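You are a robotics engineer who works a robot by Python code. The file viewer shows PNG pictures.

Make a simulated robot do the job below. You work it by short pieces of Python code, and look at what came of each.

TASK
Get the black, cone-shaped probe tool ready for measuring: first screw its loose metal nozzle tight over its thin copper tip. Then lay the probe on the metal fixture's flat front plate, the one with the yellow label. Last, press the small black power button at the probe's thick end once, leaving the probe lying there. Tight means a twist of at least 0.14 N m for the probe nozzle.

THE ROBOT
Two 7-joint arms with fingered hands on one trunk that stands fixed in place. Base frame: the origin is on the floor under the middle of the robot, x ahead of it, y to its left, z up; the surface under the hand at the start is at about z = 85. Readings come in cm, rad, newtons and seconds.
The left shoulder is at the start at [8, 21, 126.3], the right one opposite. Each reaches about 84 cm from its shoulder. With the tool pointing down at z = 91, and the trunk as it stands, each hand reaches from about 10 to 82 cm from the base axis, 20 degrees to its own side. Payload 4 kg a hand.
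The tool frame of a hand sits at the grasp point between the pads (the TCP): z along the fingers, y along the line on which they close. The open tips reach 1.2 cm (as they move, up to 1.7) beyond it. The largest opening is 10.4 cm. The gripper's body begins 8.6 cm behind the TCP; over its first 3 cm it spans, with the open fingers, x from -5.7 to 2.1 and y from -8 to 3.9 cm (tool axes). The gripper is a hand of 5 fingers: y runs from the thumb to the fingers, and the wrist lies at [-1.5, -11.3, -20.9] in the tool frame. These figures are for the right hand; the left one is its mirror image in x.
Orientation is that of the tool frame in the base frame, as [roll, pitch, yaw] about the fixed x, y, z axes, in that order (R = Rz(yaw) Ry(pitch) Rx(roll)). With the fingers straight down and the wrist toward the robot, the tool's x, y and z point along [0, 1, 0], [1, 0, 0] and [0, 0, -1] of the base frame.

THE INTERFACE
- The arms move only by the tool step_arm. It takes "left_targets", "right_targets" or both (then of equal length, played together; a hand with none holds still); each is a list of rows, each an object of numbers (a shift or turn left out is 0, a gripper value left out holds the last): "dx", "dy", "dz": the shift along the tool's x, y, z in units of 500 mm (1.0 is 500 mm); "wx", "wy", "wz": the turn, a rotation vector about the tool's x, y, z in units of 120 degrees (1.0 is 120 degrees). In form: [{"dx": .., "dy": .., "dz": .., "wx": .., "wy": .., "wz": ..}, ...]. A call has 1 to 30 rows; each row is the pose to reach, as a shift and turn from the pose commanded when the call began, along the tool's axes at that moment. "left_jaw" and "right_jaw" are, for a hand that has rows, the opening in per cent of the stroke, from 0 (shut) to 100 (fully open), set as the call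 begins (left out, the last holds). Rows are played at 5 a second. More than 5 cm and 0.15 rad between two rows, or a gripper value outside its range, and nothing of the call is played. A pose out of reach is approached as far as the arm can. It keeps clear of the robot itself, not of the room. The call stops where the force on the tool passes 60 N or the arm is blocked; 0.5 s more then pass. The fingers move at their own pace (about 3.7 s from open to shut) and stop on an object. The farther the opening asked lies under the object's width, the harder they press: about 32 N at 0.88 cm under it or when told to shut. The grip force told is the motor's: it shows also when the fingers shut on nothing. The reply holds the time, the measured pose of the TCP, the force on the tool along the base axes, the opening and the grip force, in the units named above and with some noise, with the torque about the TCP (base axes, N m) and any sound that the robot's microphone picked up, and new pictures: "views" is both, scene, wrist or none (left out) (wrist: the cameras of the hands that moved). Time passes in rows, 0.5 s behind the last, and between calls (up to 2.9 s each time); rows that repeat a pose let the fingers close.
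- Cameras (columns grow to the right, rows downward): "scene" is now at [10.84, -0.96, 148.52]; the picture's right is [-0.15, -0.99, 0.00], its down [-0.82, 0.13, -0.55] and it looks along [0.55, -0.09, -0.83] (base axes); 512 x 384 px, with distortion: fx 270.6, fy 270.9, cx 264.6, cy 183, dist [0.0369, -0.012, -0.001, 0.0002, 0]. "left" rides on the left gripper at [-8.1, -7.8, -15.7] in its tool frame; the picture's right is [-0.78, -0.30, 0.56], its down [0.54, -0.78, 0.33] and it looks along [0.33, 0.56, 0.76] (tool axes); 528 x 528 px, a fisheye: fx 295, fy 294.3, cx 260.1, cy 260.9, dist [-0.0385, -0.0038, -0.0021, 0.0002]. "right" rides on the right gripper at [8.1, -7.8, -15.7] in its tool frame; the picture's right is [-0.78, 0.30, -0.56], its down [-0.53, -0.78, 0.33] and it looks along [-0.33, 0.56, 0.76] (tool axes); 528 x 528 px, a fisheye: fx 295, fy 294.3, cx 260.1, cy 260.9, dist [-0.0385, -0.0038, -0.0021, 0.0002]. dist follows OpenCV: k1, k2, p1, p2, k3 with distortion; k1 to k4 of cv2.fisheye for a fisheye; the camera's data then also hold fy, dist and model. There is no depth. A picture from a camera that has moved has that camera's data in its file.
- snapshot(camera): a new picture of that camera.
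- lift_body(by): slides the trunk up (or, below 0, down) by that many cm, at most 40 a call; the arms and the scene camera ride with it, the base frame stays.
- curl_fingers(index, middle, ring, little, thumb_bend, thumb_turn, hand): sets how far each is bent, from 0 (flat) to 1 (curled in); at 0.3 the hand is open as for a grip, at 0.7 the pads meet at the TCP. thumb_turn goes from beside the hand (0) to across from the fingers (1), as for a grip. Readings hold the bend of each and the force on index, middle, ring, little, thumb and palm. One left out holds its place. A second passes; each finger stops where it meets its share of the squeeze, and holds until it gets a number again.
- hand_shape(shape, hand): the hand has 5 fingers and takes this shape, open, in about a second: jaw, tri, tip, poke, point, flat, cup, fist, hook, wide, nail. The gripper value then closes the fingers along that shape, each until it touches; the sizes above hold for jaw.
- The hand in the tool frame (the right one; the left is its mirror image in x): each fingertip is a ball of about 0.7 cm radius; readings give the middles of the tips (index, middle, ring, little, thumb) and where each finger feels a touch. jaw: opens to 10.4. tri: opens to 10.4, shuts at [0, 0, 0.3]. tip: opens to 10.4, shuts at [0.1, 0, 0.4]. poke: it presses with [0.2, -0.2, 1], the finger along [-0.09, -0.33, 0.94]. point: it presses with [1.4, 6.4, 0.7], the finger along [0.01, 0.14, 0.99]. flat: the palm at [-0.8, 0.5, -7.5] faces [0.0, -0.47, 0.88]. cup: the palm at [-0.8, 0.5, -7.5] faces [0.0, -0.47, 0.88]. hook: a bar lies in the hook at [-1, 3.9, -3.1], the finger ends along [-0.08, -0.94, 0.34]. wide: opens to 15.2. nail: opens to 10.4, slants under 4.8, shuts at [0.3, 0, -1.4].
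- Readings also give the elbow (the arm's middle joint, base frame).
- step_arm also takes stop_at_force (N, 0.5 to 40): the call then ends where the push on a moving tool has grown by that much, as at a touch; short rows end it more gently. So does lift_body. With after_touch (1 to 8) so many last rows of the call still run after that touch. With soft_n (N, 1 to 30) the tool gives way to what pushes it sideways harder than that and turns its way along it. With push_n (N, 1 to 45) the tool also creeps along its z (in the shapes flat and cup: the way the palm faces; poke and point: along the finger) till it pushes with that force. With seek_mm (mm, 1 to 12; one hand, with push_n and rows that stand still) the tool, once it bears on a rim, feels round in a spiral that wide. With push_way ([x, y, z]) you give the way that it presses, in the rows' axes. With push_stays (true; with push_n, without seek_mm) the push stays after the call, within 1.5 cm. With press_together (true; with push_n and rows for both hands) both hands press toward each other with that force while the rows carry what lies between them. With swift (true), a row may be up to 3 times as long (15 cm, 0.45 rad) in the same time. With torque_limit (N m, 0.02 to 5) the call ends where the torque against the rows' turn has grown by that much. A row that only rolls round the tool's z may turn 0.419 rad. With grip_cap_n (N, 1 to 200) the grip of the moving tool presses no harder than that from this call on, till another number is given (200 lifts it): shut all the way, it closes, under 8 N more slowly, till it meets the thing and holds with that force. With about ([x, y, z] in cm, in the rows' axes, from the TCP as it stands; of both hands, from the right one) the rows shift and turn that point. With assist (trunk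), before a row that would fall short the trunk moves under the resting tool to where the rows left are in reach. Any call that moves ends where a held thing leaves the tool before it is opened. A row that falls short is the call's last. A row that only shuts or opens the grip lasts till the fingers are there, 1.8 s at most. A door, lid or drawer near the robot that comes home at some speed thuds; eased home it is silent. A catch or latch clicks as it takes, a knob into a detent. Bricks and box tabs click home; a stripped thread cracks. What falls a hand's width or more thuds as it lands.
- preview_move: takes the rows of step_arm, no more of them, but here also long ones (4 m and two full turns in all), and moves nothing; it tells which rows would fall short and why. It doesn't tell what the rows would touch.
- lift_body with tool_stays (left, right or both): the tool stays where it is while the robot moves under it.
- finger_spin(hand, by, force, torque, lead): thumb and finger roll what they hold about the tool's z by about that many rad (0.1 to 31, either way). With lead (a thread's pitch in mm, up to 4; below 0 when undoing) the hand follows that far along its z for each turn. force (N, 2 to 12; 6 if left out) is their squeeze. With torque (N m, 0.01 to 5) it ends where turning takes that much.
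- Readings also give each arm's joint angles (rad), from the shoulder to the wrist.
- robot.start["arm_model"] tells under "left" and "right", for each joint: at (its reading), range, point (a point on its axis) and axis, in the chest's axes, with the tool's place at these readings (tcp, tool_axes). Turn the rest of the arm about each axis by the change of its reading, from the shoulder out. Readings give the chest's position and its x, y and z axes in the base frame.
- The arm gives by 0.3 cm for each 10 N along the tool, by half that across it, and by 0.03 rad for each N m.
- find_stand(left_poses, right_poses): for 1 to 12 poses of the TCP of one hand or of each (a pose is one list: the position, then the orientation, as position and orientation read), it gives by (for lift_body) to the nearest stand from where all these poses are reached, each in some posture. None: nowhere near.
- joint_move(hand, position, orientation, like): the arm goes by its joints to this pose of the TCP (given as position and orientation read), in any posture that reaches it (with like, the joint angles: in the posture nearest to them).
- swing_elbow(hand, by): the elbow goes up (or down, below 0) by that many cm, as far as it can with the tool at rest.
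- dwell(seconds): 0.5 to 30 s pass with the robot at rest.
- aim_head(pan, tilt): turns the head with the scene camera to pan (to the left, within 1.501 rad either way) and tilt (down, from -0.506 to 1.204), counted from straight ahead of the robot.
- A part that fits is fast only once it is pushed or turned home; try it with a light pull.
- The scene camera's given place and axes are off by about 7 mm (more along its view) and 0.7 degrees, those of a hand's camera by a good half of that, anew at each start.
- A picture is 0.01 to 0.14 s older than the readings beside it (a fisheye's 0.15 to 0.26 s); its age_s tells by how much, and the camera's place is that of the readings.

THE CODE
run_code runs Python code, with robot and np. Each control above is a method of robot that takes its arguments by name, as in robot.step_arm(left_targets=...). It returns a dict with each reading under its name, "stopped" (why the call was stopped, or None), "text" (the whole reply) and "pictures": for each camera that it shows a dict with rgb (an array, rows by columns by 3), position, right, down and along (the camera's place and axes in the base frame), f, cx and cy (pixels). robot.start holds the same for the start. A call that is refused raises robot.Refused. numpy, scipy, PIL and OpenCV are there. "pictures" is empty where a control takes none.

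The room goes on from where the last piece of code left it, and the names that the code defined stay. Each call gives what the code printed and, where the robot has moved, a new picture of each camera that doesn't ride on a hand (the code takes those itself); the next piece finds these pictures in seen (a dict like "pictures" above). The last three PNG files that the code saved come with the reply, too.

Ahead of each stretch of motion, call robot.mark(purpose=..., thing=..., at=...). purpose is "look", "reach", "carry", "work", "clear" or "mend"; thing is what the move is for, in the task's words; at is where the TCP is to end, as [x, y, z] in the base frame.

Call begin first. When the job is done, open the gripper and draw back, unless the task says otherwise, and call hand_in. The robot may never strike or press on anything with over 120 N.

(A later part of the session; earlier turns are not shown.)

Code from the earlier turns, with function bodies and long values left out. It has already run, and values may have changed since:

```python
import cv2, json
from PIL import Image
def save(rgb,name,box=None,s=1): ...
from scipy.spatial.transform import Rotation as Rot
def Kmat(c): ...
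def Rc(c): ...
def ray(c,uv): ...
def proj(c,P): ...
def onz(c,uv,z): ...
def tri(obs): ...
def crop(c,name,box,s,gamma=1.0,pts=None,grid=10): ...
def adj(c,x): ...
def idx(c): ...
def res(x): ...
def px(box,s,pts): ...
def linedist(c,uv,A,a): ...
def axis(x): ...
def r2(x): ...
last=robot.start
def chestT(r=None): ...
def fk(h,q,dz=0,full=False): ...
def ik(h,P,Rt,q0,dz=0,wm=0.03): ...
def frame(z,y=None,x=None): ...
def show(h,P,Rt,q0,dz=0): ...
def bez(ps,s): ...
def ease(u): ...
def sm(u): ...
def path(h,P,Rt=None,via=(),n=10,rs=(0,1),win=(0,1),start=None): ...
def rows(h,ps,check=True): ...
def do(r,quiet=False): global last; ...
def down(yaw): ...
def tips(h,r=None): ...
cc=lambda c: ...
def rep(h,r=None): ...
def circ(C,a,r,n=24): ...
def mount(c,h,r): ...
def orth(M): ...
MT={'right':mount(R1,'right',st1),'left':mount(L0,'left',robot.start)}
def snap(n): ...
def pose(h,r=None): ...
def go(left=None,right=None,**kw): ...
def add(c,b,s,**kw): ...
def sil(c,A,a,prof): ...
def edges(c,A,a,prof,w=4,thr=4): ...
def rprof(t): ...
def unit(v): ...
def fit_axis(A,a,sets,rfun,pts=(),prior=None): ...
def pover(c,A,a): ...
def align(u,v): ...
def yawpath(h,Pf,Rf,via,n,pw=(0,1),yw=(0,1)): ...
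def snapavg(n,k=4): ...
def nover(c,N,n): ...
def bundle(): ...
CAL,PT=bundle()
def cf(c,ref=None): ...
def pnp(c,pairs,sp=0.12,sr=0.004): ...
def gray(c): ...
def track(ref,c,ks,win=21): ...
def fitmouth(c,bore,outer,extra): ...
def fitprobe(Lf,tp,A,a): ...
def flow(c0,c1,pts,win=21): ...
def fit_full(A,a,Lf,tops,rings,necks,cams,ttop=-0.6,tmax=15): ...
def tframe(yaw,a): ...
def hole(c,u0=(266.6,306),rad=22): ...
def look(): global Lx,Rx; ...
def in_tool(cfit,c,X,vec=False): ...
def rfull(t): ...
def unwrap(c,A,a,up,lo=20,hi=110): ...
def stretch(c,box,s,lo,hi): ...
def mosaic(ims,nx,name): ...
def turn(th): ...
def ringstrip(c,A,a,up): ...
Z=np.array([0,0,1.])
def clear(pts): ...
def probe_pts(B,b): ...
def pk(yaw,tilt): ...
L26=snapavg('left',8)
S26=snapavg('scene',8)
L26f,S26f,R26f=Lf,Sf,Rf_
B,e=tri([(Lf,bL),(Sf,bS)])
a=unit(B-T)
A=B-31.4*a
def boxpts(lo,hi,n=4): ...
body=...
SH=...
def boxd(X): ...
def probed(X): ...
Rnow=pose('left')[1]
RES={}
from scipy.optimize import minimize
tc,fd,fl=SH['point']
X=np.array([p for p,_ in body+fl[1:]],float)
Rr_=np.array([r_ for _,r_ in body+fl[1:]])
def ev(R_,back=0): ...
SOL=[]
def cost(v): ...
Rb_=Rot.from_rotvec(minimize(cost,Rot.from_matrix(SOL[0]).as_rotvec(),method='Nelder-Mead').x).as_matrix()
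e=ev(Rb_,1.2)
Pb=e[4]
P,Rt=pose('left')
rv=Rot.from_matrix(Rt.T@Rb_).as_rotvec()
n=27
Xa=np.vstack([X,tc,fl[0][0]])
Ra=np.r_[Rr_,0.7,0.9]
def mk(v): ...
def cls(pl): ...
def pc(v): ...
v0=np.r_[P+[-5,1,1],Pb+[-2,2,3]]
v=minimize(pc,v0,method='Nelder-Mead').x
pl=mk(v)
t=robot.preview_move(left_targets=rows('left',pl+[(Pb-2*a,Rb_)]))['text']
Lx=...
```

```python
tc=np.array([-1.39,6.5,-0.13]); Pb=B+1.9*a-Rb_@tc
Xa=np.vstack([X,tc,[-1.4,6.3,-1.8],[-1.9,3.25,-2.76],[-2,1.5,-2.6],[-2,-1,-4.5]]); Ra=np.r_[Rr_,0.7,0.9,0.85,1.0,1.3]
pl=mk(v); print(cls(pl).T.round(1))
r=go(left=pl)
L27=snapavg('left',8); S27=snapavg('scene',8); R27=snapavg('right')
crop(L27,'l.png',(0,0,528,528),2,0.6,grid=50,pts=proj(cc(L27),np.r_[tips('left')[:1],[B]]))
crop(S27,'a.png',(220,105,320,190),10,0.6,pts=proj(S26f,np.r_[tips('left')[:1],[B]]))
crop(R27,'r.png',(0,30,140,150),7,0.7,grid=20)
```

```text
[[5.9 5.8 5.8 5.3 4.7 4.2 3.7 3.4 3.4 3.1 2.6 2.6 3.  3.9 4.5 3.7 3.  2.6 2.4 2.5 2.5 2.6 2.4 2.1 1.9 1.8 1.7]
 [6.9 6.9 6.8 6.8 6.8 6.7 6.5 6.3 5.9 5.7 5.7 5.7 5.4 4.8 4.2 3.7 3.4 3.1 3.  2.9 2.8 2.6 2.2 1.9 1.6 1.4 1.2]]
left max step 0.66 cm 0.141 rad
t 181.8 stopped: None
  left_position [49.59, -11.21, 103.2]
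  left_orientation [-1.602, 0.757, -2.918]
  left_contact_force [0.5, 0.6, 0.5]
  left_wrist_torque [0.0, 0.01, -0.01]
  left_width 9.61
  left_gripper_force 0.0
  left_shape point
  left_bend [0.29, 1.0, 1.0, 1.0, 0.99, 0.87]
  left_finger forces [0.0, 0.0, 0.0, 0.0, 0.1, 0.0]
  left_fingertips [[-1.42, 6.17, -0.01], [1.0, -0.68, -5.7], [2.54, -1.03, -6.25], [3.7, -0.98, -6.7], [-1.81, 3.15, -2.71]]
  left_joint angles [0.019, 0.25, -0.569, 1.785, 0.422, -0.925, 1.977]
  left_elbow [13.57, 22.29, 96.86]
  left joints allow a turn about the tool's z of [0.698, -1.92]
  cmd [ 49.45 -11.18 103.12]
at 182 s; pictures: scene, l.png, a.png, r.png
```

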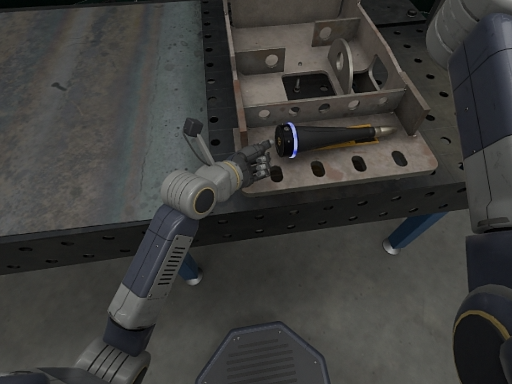

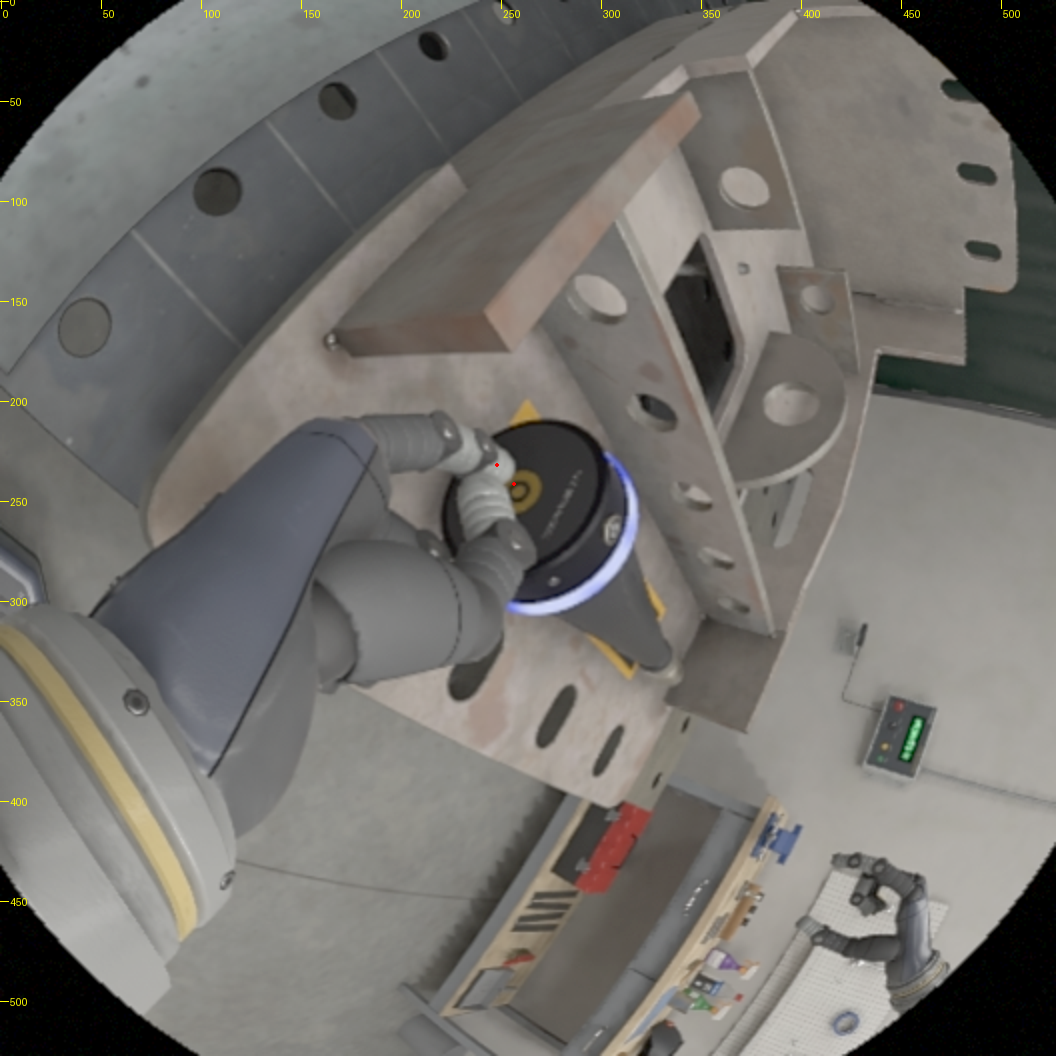

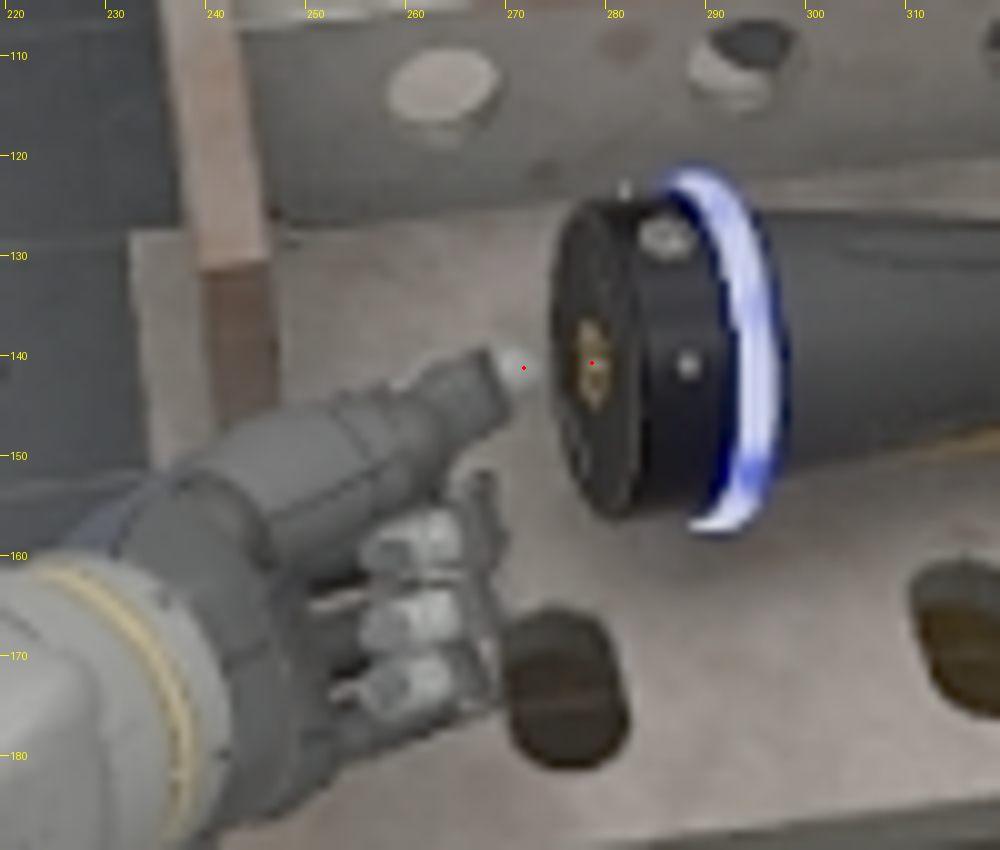

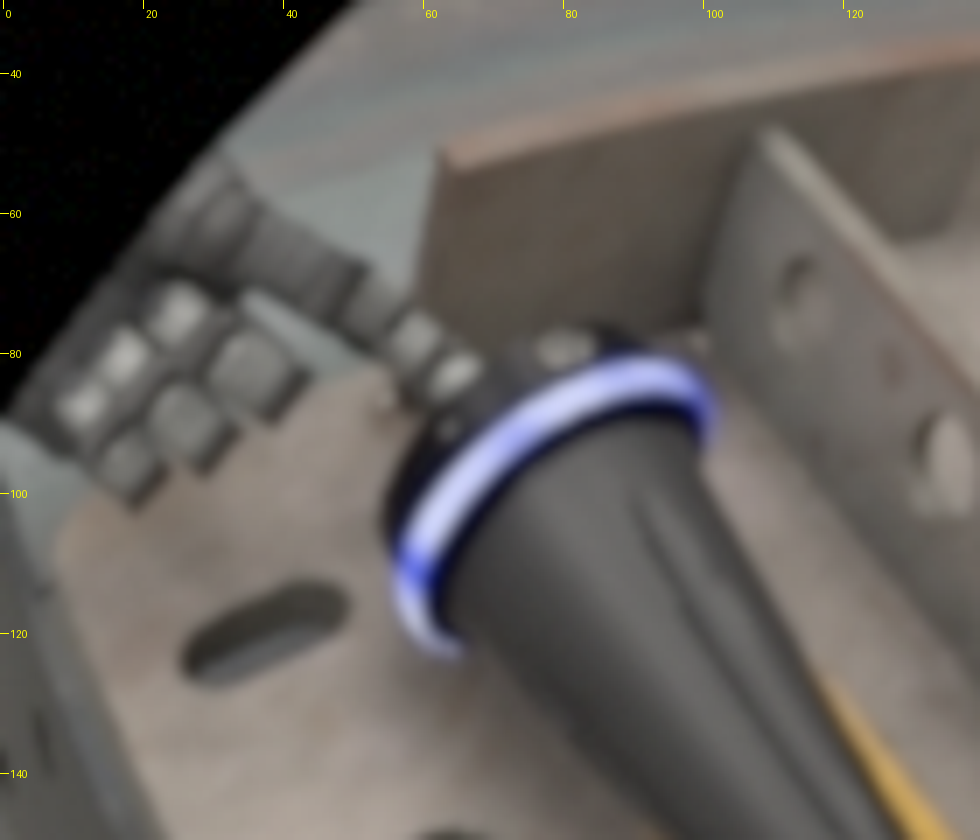

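```python
crop(L27,'l.png',(222,208,282,268),16,0.6,grid=5)
dif=np.clip(128+4*(S27['rgb'].astype(float)-S26['rgb']),0,255).astype(np.uint8)
mosaic([crop(S27,'a.png',(260,128,286,154),20,0.7,grid=5),crop({'rgb':dif},'a.png',(260,128,286,154),20,1,grid=5)],2,'a.png')
crop(L27,'t.png',(436,348,476,392),14,1.0,grid=0).rotate(-105,expand=True,resample=Image.BICUBIC).save('t.png')
```

```text
at 182 s; pictures: l.png, a.png, t.png
```

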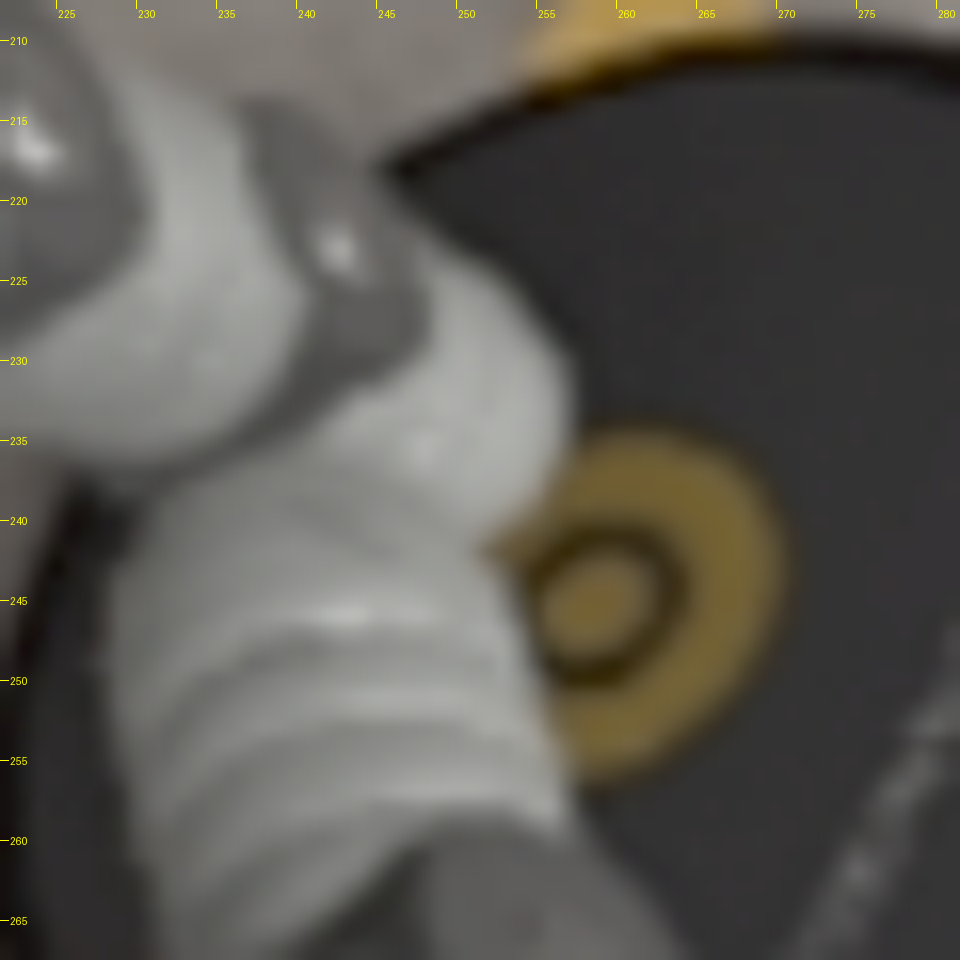

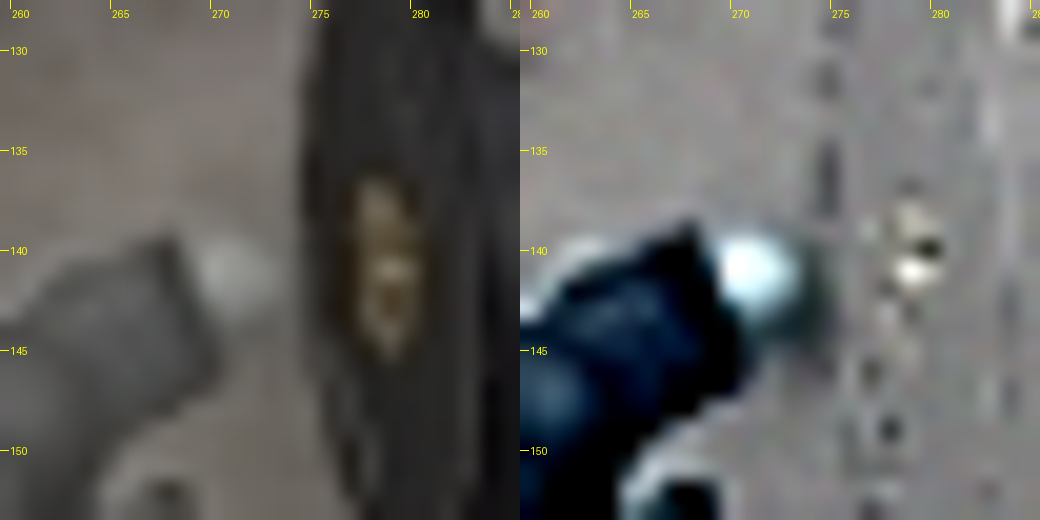

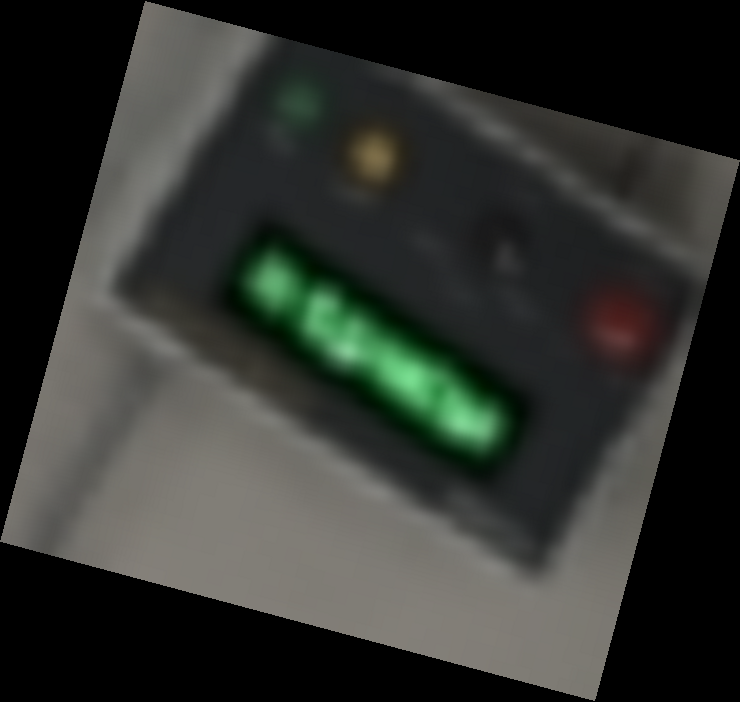

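```python
D=np.array([54.92,-13.11,103.11]); nD=unit(D-A-((D-A)@a)*a); print(nD,(D-A)@a,np.linalg.norm(D-A-((D-A)@a)*a))
def rect(c,C,u,v,half=1.3,N=420):
    g=np.linspace(-half,half,N); U,V=np.meshgrid(g,g); Xw=C+U[...,None]*u+V[...,None]*v
    q=proj(c,Xw.reshape(-1,3)).reshape(N,N,2).astype(np.float32); im=cv2.remap(c['rgb'],q[...,0],q[...,1],cv2.INTER_LANCZOS4).astype(float)
    return Image.fromarray((np.clip(im/im.max(),0,1)*255).astype(np.uint8))
sd=np.cross(a,nD)
L27f=pnp(L27,[(B,(258.9,245.2)),(PT['weld'],(165.3,170.3)),(PT['h4'],(42,163.3)),(PT['h3'],(108.3,95.5)),(PT['h2'],(168.3,50)),(PT['slot3'],(278,357.7)),(PT['slot4'],(303.7,375))])
ims=[rect(c,D,sd,a) for c in (L26f,{**L26f,'rgb':Lx['rgb']},L27f)]+[rect(c,B,sd,-nD) for c in (L26f,{**L26f,'rgb':Lx['rgb']},L27f)]
mosaic(ims,3,'u.png')
print(L26['rgb'][308:324,287:303].mean(2).round().astype(int))
```

```text
[ 0.00553626 -0.08789387  0.99611446] 30.149214452011858 4.05591364712612
pnp [-0.241 -0.266 -0.295 -0.001  0.002  0.002] 7.3
[[182 181 171 149 124 102  69  40  21  12  13  17  19  21  23  24]
 [187 175 145  99  55  34  20  13  17  28  35  35  32  26  24  23]
 [177 141  88  43  14   8  15  22  34  51  58  59  52  39  26  22]
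 [103  68  36  13  11  20  33  42  47  48  47  52  59  61  39  25]
 [ 43  19  11  12  21  35  46  55  64  67  54  48  59  74  50  30]
 [ 11   9  13  21  33  51  70  70  68  75  68  55  63  85  58  34]
 [  8  13  18  30  43  64 105  90  57  54  76  67  71  94  62  33]
 [ 13  15  25  37  48  57  67  73  72  55  54  58  78  96  54  23]
 [ 13  17  34  45  59  76  64  88 111  97  66  73  93  93  47  20]
 [ 13  20  41  48  58  76  69  98 120  99  77  93  96  68  30  17]
 [ 12  22  45  50  48  50  59  88  95  78  84  96  77  38  14  18]
 [ 12  21  46  57  56  48  51  70  91 103  94  62  32  12  16  21]
 [ 12  17  36  57  73  81  85  90  96  93  60  27  12  14  20  23]
 [ 12  13  23  40  58  69  71  65  60  53  27  14  15  20  22  23]
 [ 13  12  13  18  26  33  33  26  20  18  15  18  20  21  22  23]
 [ 13  13  13  13  15  17  17  16  17  20  21  21  21  21  22  23]]
at 182 s; pictures: u.png
```

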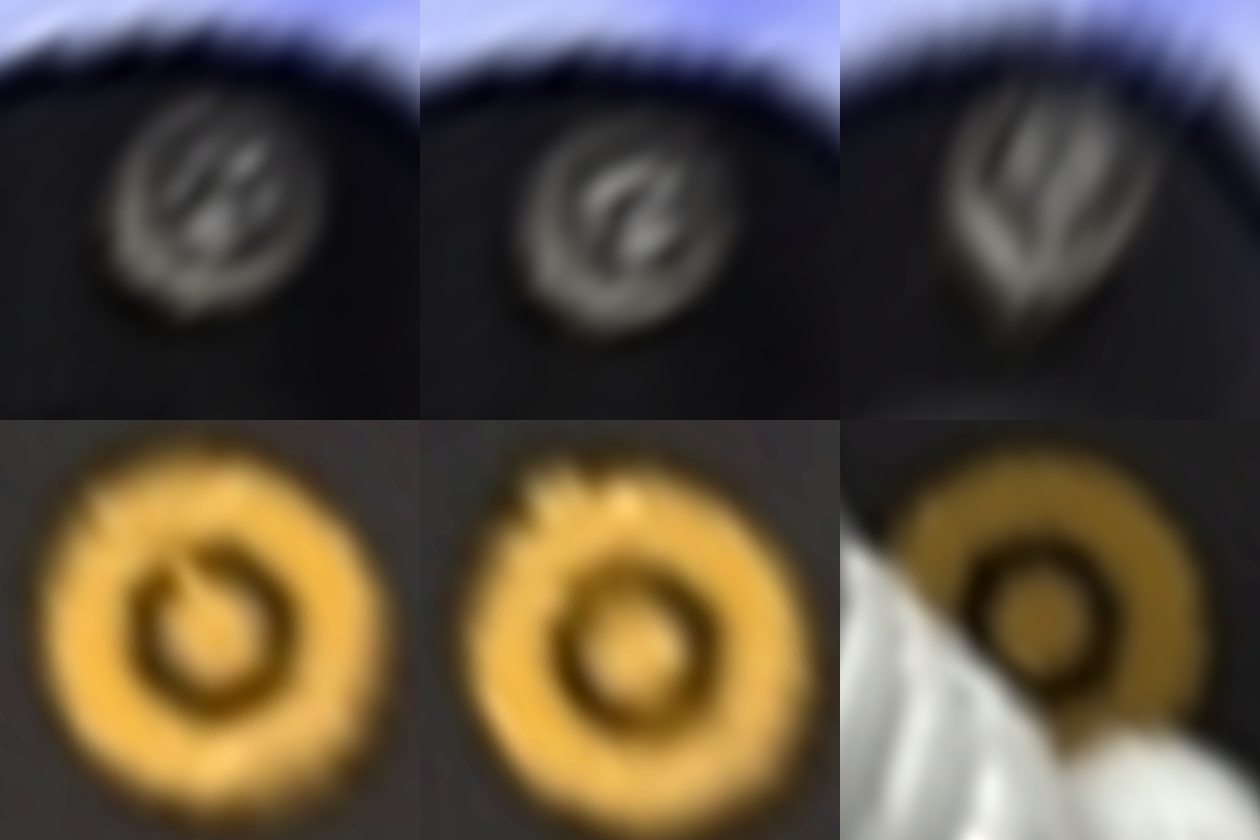

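```python
tc=np.array([-1.41,6.2,0.0]); Rb_=pk(-60,-8); Pb=D+1.7*Z-Rb_@tc
P,Rt=pose('left'); rv=Rot.from_matrix(Rt.T@Rb_).as_rotvec(); n=25; print(np.degrees(np.linalg.norm(rv)),Pb)
def mk(v): return [(bez([P,v[:3],v[3:6],Pb],ease(i/n)),Rt@Rot.from_rotvec(rv*sm((i/n-0.1)/0.9)).as_matrix()) for i in range(1,n+1)]
def pc(v):
    pl=mk(v); L_=np.linalg.norm(np.diff([P+Rt@tc]+[p+r_@tc for p,r_ in pl],axis=0),axis=1).sum(); k=np.minimum(np.arange(n),np.arange(n)[::-1]); need=np.minimum(2.5,1.1+0.25*k)[:,None]
    return (np.maximum(0,need-cls(pl))**2).sum()*5+0.3*L_+0.01*((v-v0)**2).sum()
v0=np.r_[P+[-4,3,4],Pb+[-3,1,4]]
v=minimize(pc,v0,method='Nelder-Mead').x; pl=mk(v); print(v.round(1)); print(cls(pl).T.round(1))
print([(p+r_@tc).round(0).tolist() for p,r_ in pl[::3]])
t=robot.preview_move(left_targets=rows('left',pl+[(Pb-2*Z,Rb_)]))['text']; print(t)
if t.startswith('every row') and cls(pl).min()>0.9:
    robot.mark(purpose='mend',thing='power button on top of the thick end of the probe',at=Pb.round(1).tolist())
    r=go(left=pl)
    L28=snapavg('left',8); S28=snapavg('scene',8); R28=snapavg('right',8)
    crop(L28,'l.png',(0,0,528,528),2,0.6,grid=50,pts=proj(cc(L28),np.r_[tips('left')[:1],[D]]))
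    crop(S28,'a.png',(255,95,315,160),14,0.6,pts=proj(S26f,np.r_[tips('left')[:1],[D]]),grid=5)
    crop(R28,'r.png',(45,50,115,110),13,0.7,grid=5,pts=proj(R26f,np.r_[tips('left')[:1],[D]]))
```

```text
140.22648480188232 [ 53.07126481  -7.08789671 105.67287323]
[ 43.1  -8.1 108.3  46.4  -6.5 109.1]
[[1.8 2.  2.2 2.3 2.3 2.3 2.5 2.8 3.3 3.9 4.5 4.7 4.  3.4 2.8 2.5 2.5 2.8 3.1 3.4 3.5 3.7 3.8 3.8 3.8]
 [1.4 1.6 1.8 2.  2.2 2.3 2.5 2.7 3.1 3.4 3.8 4.  4.2 4.3 4.3 4.1 3.9 3.7 3.4 3.  2.6 2.1 1.7 1.4 1.1]]
[[54.0, -10.0, 100.0], [53.0, -9.0, 101.0], [53.0, -9.0, 103.0], [52.0, -9.0, 106.0], [52.0, -10.0, 107.0], [53.0, -11.0, 108.0], [54.0, -12.0, 107.0], [55.0, -13.0, 106.0], [55.0, -13.0, 105.0]]
left max step 2.00 cm 0.136 rad
every row is in reach
left fingertips at the last pose, as now bent (base frame): [[54.9, -13.0, 102.9], [54.0, -6.5, 109.5], [55.2, -5.6, 110.1], [56.3, -5.0, 110.5], [53.3, -10.8, 106.0]]
left max step 0.74 cm 0.136 rad
t 187.3 stopped: None
  left_position [53.2, -7.03, 105.69]
  left_orientation [-3.005, 0.003, 0.522]
  left_contact_force [-0.1, -0.5, -0.7]
  left_wrist_torque [-0.05, 0.04, -0.02]
  left_width 9.61
  left_gripper_force 0.0
  left_shape point
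  left_bend [0.29, 1.0, 1.0, 1.0, 0.99, 0.87]
  left_finger forces [0.1, 0.0, 0.1, 0.1, 0.0, 0.0]
  left_fingertips [[-1.42, 6.17, -0.01], [1.0, -0.68, -5.7], [2.54, -1.03, -6.25], [3.7, -0.98, -6.7], [-1.81, 3.15, -2.71]]
  left_joint angles [0.033, 1.201, -0.904, 1.243, 1.002, -1.508, -0.106]
  left_elbow [35.55, 23.62, 114.06]
  left joints allow a turn about the tool's z of [1.222, -2.269]
  cmd [ 53.07  -7.09 105.67]
at 187 s; pictures: scene, l.png, a.png, r.png
```

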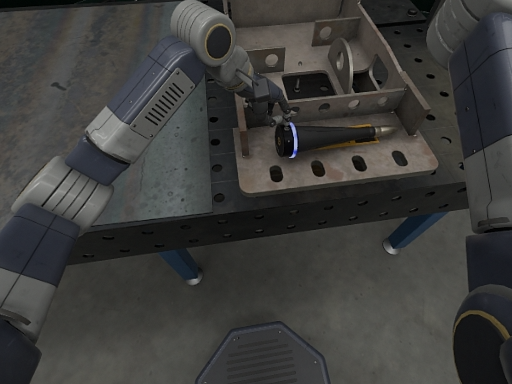

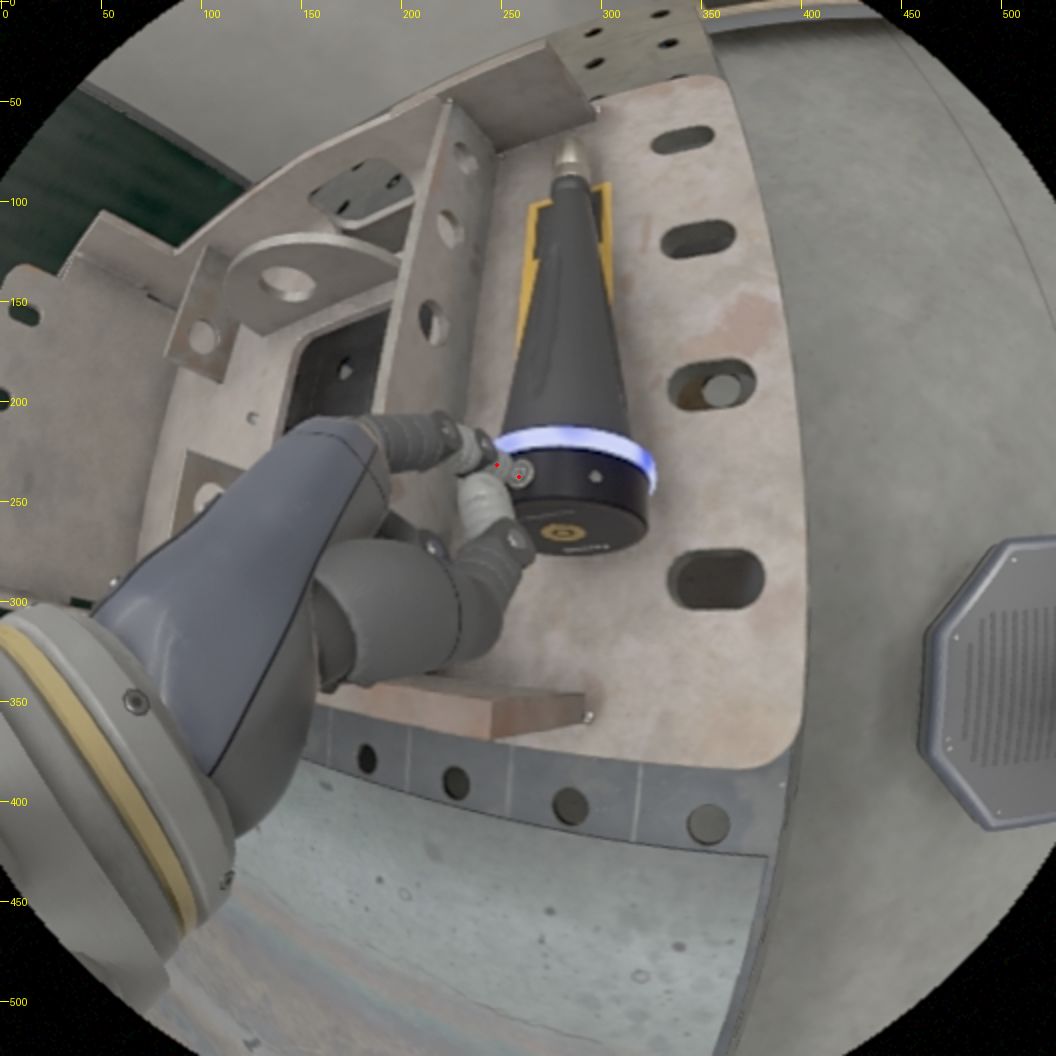

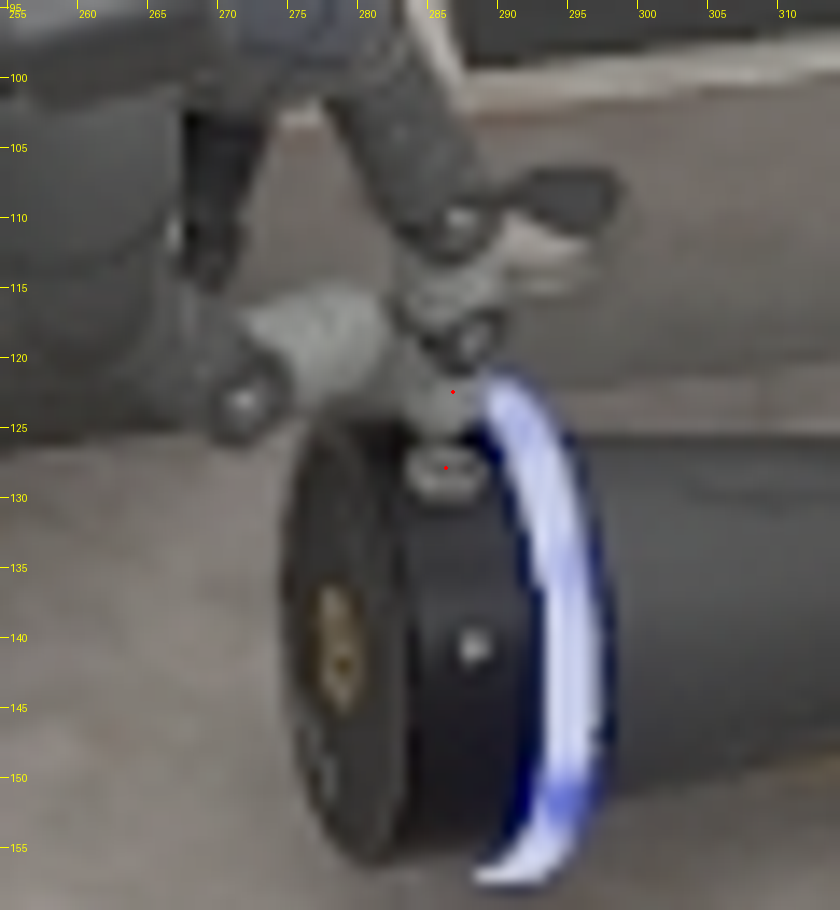

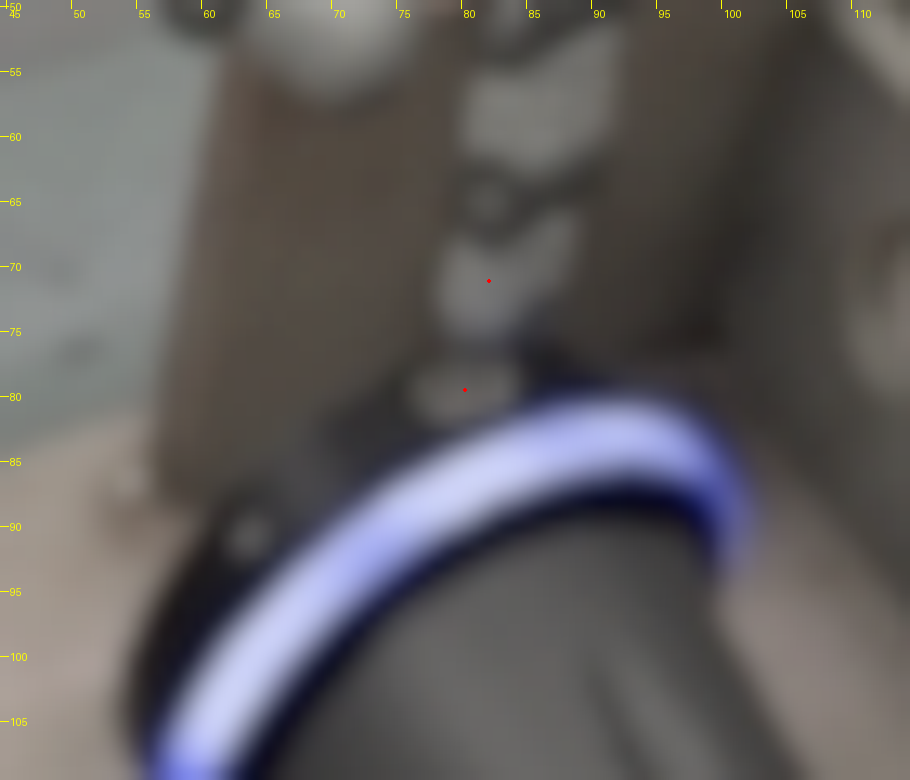

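```python
crop(L28,'l.png',(228,208,284,260),16,0.7,grid=5)
Lf=pnp(L28,[(PT[k],px((0,0),2,[p])[0]) for k,p in dict(slot1=(716,579),slot2=(712,384),slot3=(698,239),slot4=(683,139),label_nr=(612,181),weld=(589,717),h4=(708,823),h3=(571,805)).items()])
Dn,e1=tri([(Lf,(260,235.6)),(S26f,(286.3,128.1)),(R26f,(80.2,79.5))]); F,e2=tri([(Lf,(248,232.8)),(S26f,(286.2,122.8)),(R26f,(82.8,72.3))])
print(Dn,e1,F,e2,Dn-F)
```

```text
pnp [-0.067  0.078 -0.099 -0.002  0.001 -0.007] 3.9
[ 54.88 -13.13 103.13] [0.05, 0.05, 0.0] [ 55.15 -13.02 104.48] [0.03, 0.01, 0.03] [-0.27 -0.11 -1.35]
at 187 s; pictures: l.png
```

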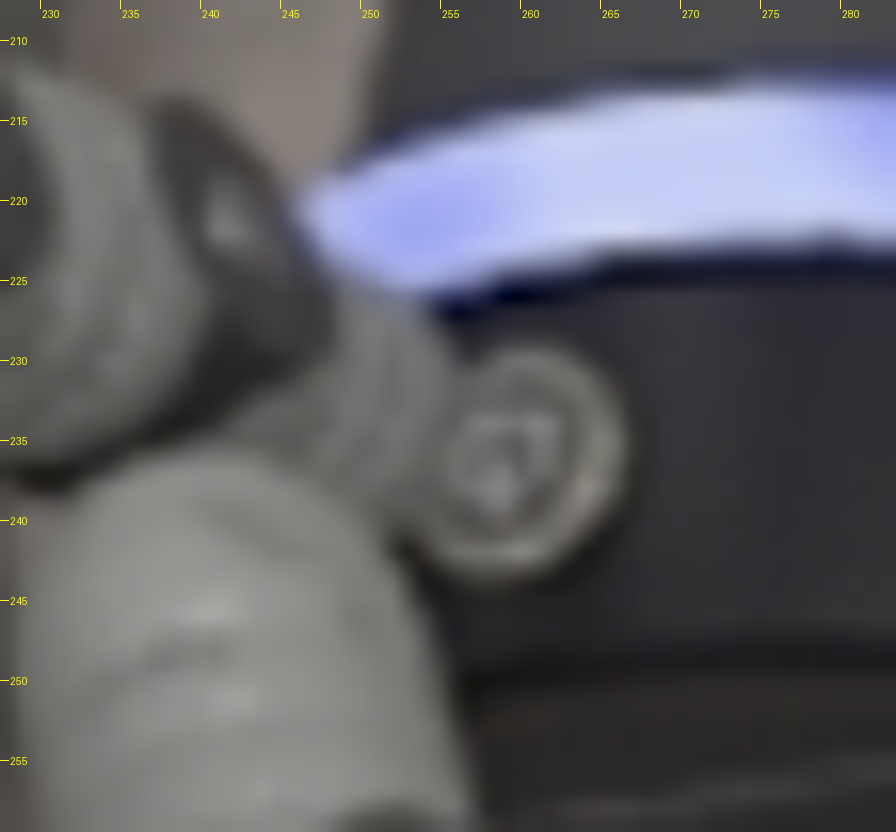

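```python
P,Rt=pose('left'); o=np.array([-0.19,-0.06,0])
ds=[0.1,0.3,0.5,0.65,0.8,0.95,1.1,1.25,1.4,1.55,1.7,1.85]
ps=[(P+o*min(1,(i+1)/2)-dd*Z,Rt) for i,dd in enumerate(ds)]
ps+=[(ps[-1][0]+u*Z,Rt) for u in (0.6,1.6,2.8)]
robot.mark(purpose='work',thing='power button, pressed once',at=(P+o-1.1*Z).round(1).tolist())
r=go(left=ps,stop_at_force=6,after_touch=3)
print([l for l in r['text'].split('\n') if not l.startswith(('left','right'))])
L29=snapavg('left',8); S29=snapavg('scene',8); R29=snapavg('right',8)
crop(L29,'l.png',(0,0,528,528),2,0.6,grid=50)
mosaic([crop(S28,'a.png',(240,90,420,190),5,0.6,grid=20),crop(S29,'a.png',(240,90,420,190),5,0.6,grid=20)],1,'a.png')
```

```text
left max step 1.20 cm 0.000 rad
resync left
t 191.3 stopped: None
  left_position [52.88, -7.09, 107.57]
  left_orientation [-3.005, 0.004, 0.523]
  left_contact_force [1.1, 0.6, 0.0]
  left_wrist_torque [-0.04, 0.01, -0.01]
  left_width 9.61
  left_gripper_force 0.1
  left_shape point
  left_bend [0.29, 1.0, 1.0, 1.0, 0.99, 0.87]
  left_finger forces [0.0, 0.0, 0.0, 0.0, 0.1, 0.1]
  left_fingertips [[-1.42, 6.17, -0.01], [1.0, -0.68, -5.7], [2.54, -1.03, -6.25], [3.7, -0.98, -6.7], [-1.81, 3.15, -2.71]]
  left_joint angles [0.024, 1.229, -0.878, 1.246, 1.012, -1.545, -0.094]
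  left_elbow [35.89, 23.22, 114.77]
  left joints allow a turn about the tool's z of [1.222, -2.269]
  heard click
  cmd [ 52.88  -7.09 107.57]
['time_s: 191.3', 'a touch in row 10; it went on from row 13', 'trunk travel left (down, up): [-63.8, 20.2]', 'chest position: [0.28, -0.17, 126.22]', 'chest axes: [[1.0, 0.0, -0.0031], [0.0, 1.0, 0.0012], [0.0031, -0.0012, 1.0]]', 'head pan, tilt: [-0.154, 0.983]', 'heard: click']
at 191 s; pictures: scene, l.png, a.png
```

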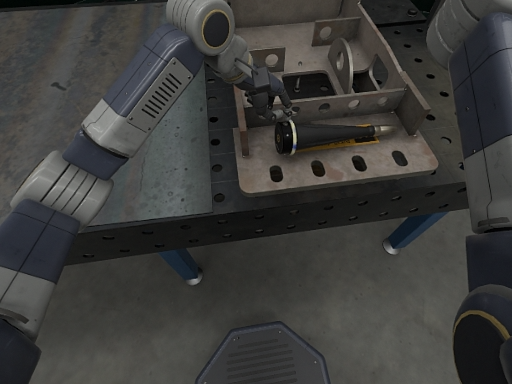

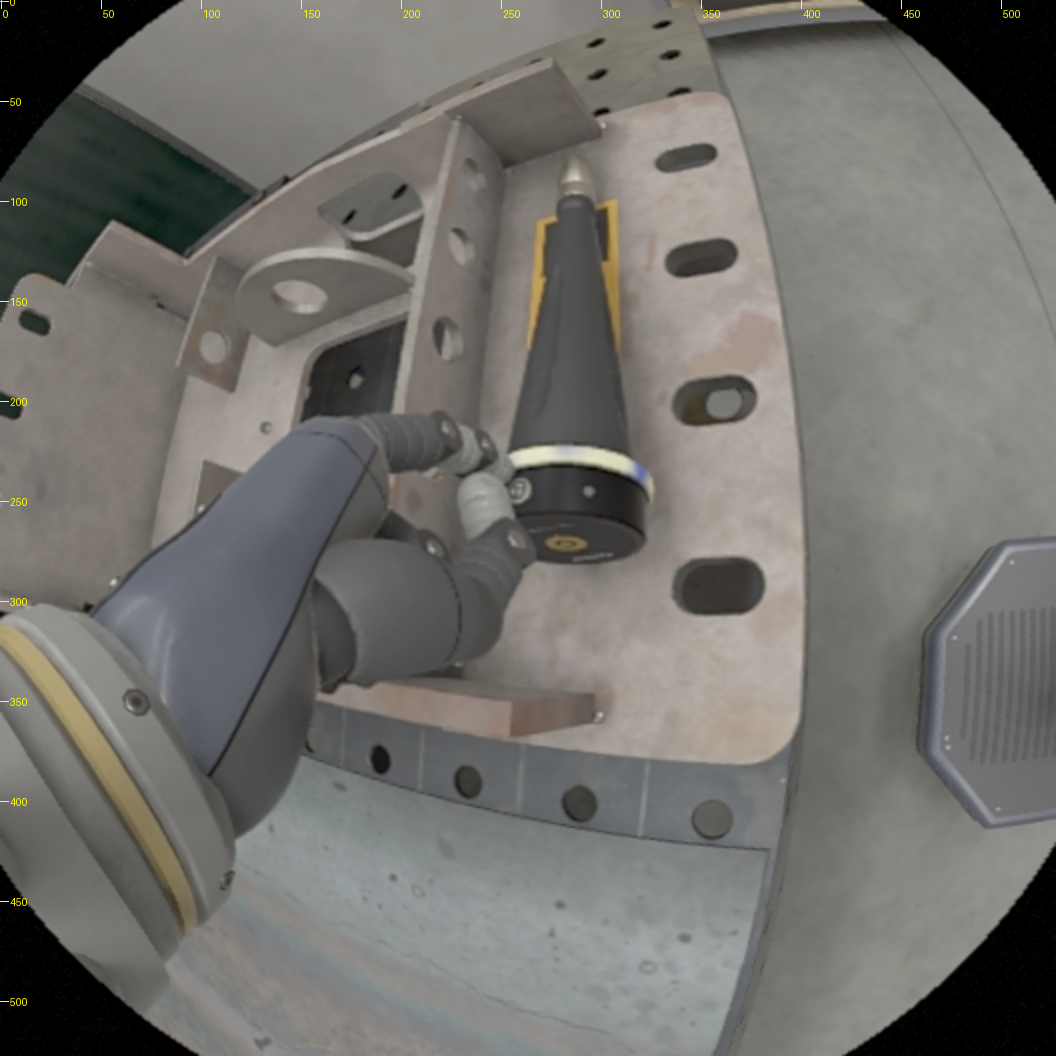

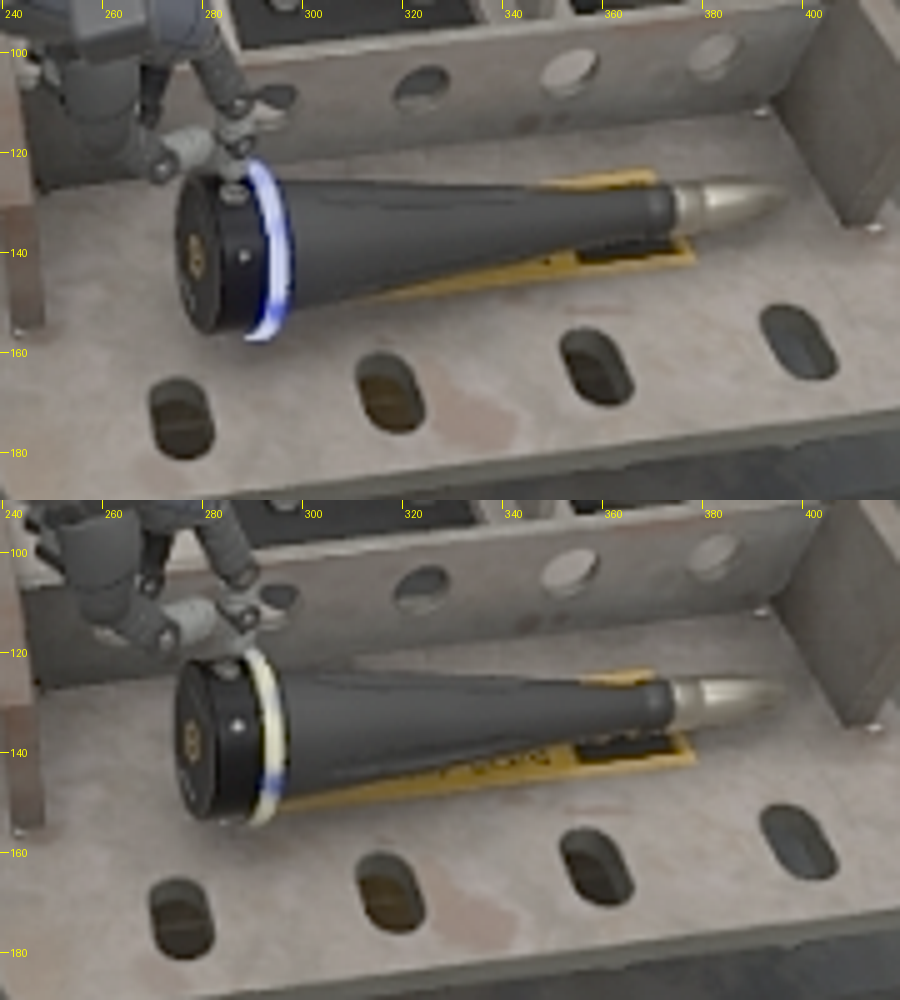

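```python
P,Rt=pose('left'); E=np.array([46,5,118.])
pl=path('left',E,pk(-60,14),via=[P+[0,1,8]],n=11)
robot.mark(purpose='clear',thing='probe and its power button',at=E.tolist())
r=go(left=pl,right=[pose('right')]*11,left_jaw=100,right_jaw=100)
print([l for l in r['text'].split('\n') if not l.startswith(('left','right'))])
L30=snapavg('left',10); S30=snapavg('scene',8); R30=snapavg('right',8)
print('probe motion since the press (px)',flow(S29,S30,[(294,146),(278,138),(287,135),(375,131)],11),flow(R29,R30,[(62,110),(82,80),(157,203)],15))
crop(L30,'l.png',(0,0,528,528),2,0.7,grid=50)
crop(R30,'r.png',(0,30,280,290),3.7,0.7,grid=20)
g=L30['rgb'].astype(int); m=(g[...,1]-g[...,0]>45)&(g[...,1]-g[...,2]>30)&(g[...,1]>120); ys,xs=np.nonzero(m[:150]); 
if len(xs):
    cx,cy=int(np.median(xs)),int(np.median(ys)); print(cx,cy)
    crop(L30,'t.png',(cx-22,max(0,cy-20),cx+22,cy+22),14,1.0,grid=0).rotate(-32,expand=True,resample=Image.BICUBIC).save('t.png')
```

```text
left max step 2.41 cm 0.049 rad
right max step 0.00 cm 0.000 rad
t 194.5 stopped: None
  left_position [46.2, 5.17, 118.05]
  left_orientation [2.907, -0.004, 0.524]
  left_contact_force [0.5, -0.1, 0.0]
  left_wrist_torque [0.04, 0.02, -0.01]
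  left_width 9.61
  left_gripper_force 0.0
  left_shape point
  left_bend [0.29, 1.0, 1.0, 1.0, 0.99, 0.87]
  left_finger forces [0.1, 0.0, 0.0, 0.0, 0.0, 0.1]
  left_fingertips [[-1.42, 6.17, -0.01], [1.0, -0.68, -5.7], [2.54, -1.03, -6.25], [3.7, -0.98, -6.7], [-1.81, 3.15, -2.71]]
  left_joint angles [0.459, 1.072, -0.606, 1.864, 1.227, -1.672, -0.093]
  left_elbow [30.23, 33.37, 110.44]
  left joints allow a turn about the tool's z of [2.269, -2.269]
  cmd [ 46.   5. 118.]
t 194.5 stopped: None
  right_position [44.73, -52.18, 116.88]
  right_orientation [3.139, 0.0, 1.915]
  right_contact_force [-0.2, -1.2, 0.1]
  right_wrist_torque [0.0, -0.01, 0.02]
  right_width 9.21
  right_gripper_force 0.0
  right_shape tip
  right_bend [0.31, 0.93, 0.95, 0.97, 0.35, 0.97]
  right_finger forces [0.0, 0.0, 0.0, 0.0, 0.0, 0.0]
  right_fingertips [[0.07, 5.79, 0.17], [-0.82, -0.43, -4.83], [-2.48, -0.73, -5.59], [-3.67, -0.84, -6.25], [-0.02, -5.92, 0.13]]
  right_joint angles [0.295, 1.881, 1.56, 1.257, -1.227, -1.859, -1.785]
  right_elbow [35.77, -27.45, 135.31]
  right joints allow a turn about the tool's z of [3.142, -0.349]
  cmd [ 45. -52. 117.]
['time_s: 194.5', 'trunk travel left (down, up): [-63.8, 20.2]', 'chest position: [0.27, -0.16, 126.29]', 'chest axes: [[1.0, 0.0, -0.0028], [0.0, 1.0, 0.0006], [0.0028, -0.0006, 1.0]]', 'head pan, tilt: [-0.154, 0.983]']
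probe motion since the press (px) [[0.45, 0.79], [0.4, 0.5], [0.28, 1.18], [0.28, 0.34]] [[1.36, -0.98], [1.45, -0.56], [0.79, -0.06]]
269 6
at 195 s; pictures: scene, l.png, r.png, t.png
```

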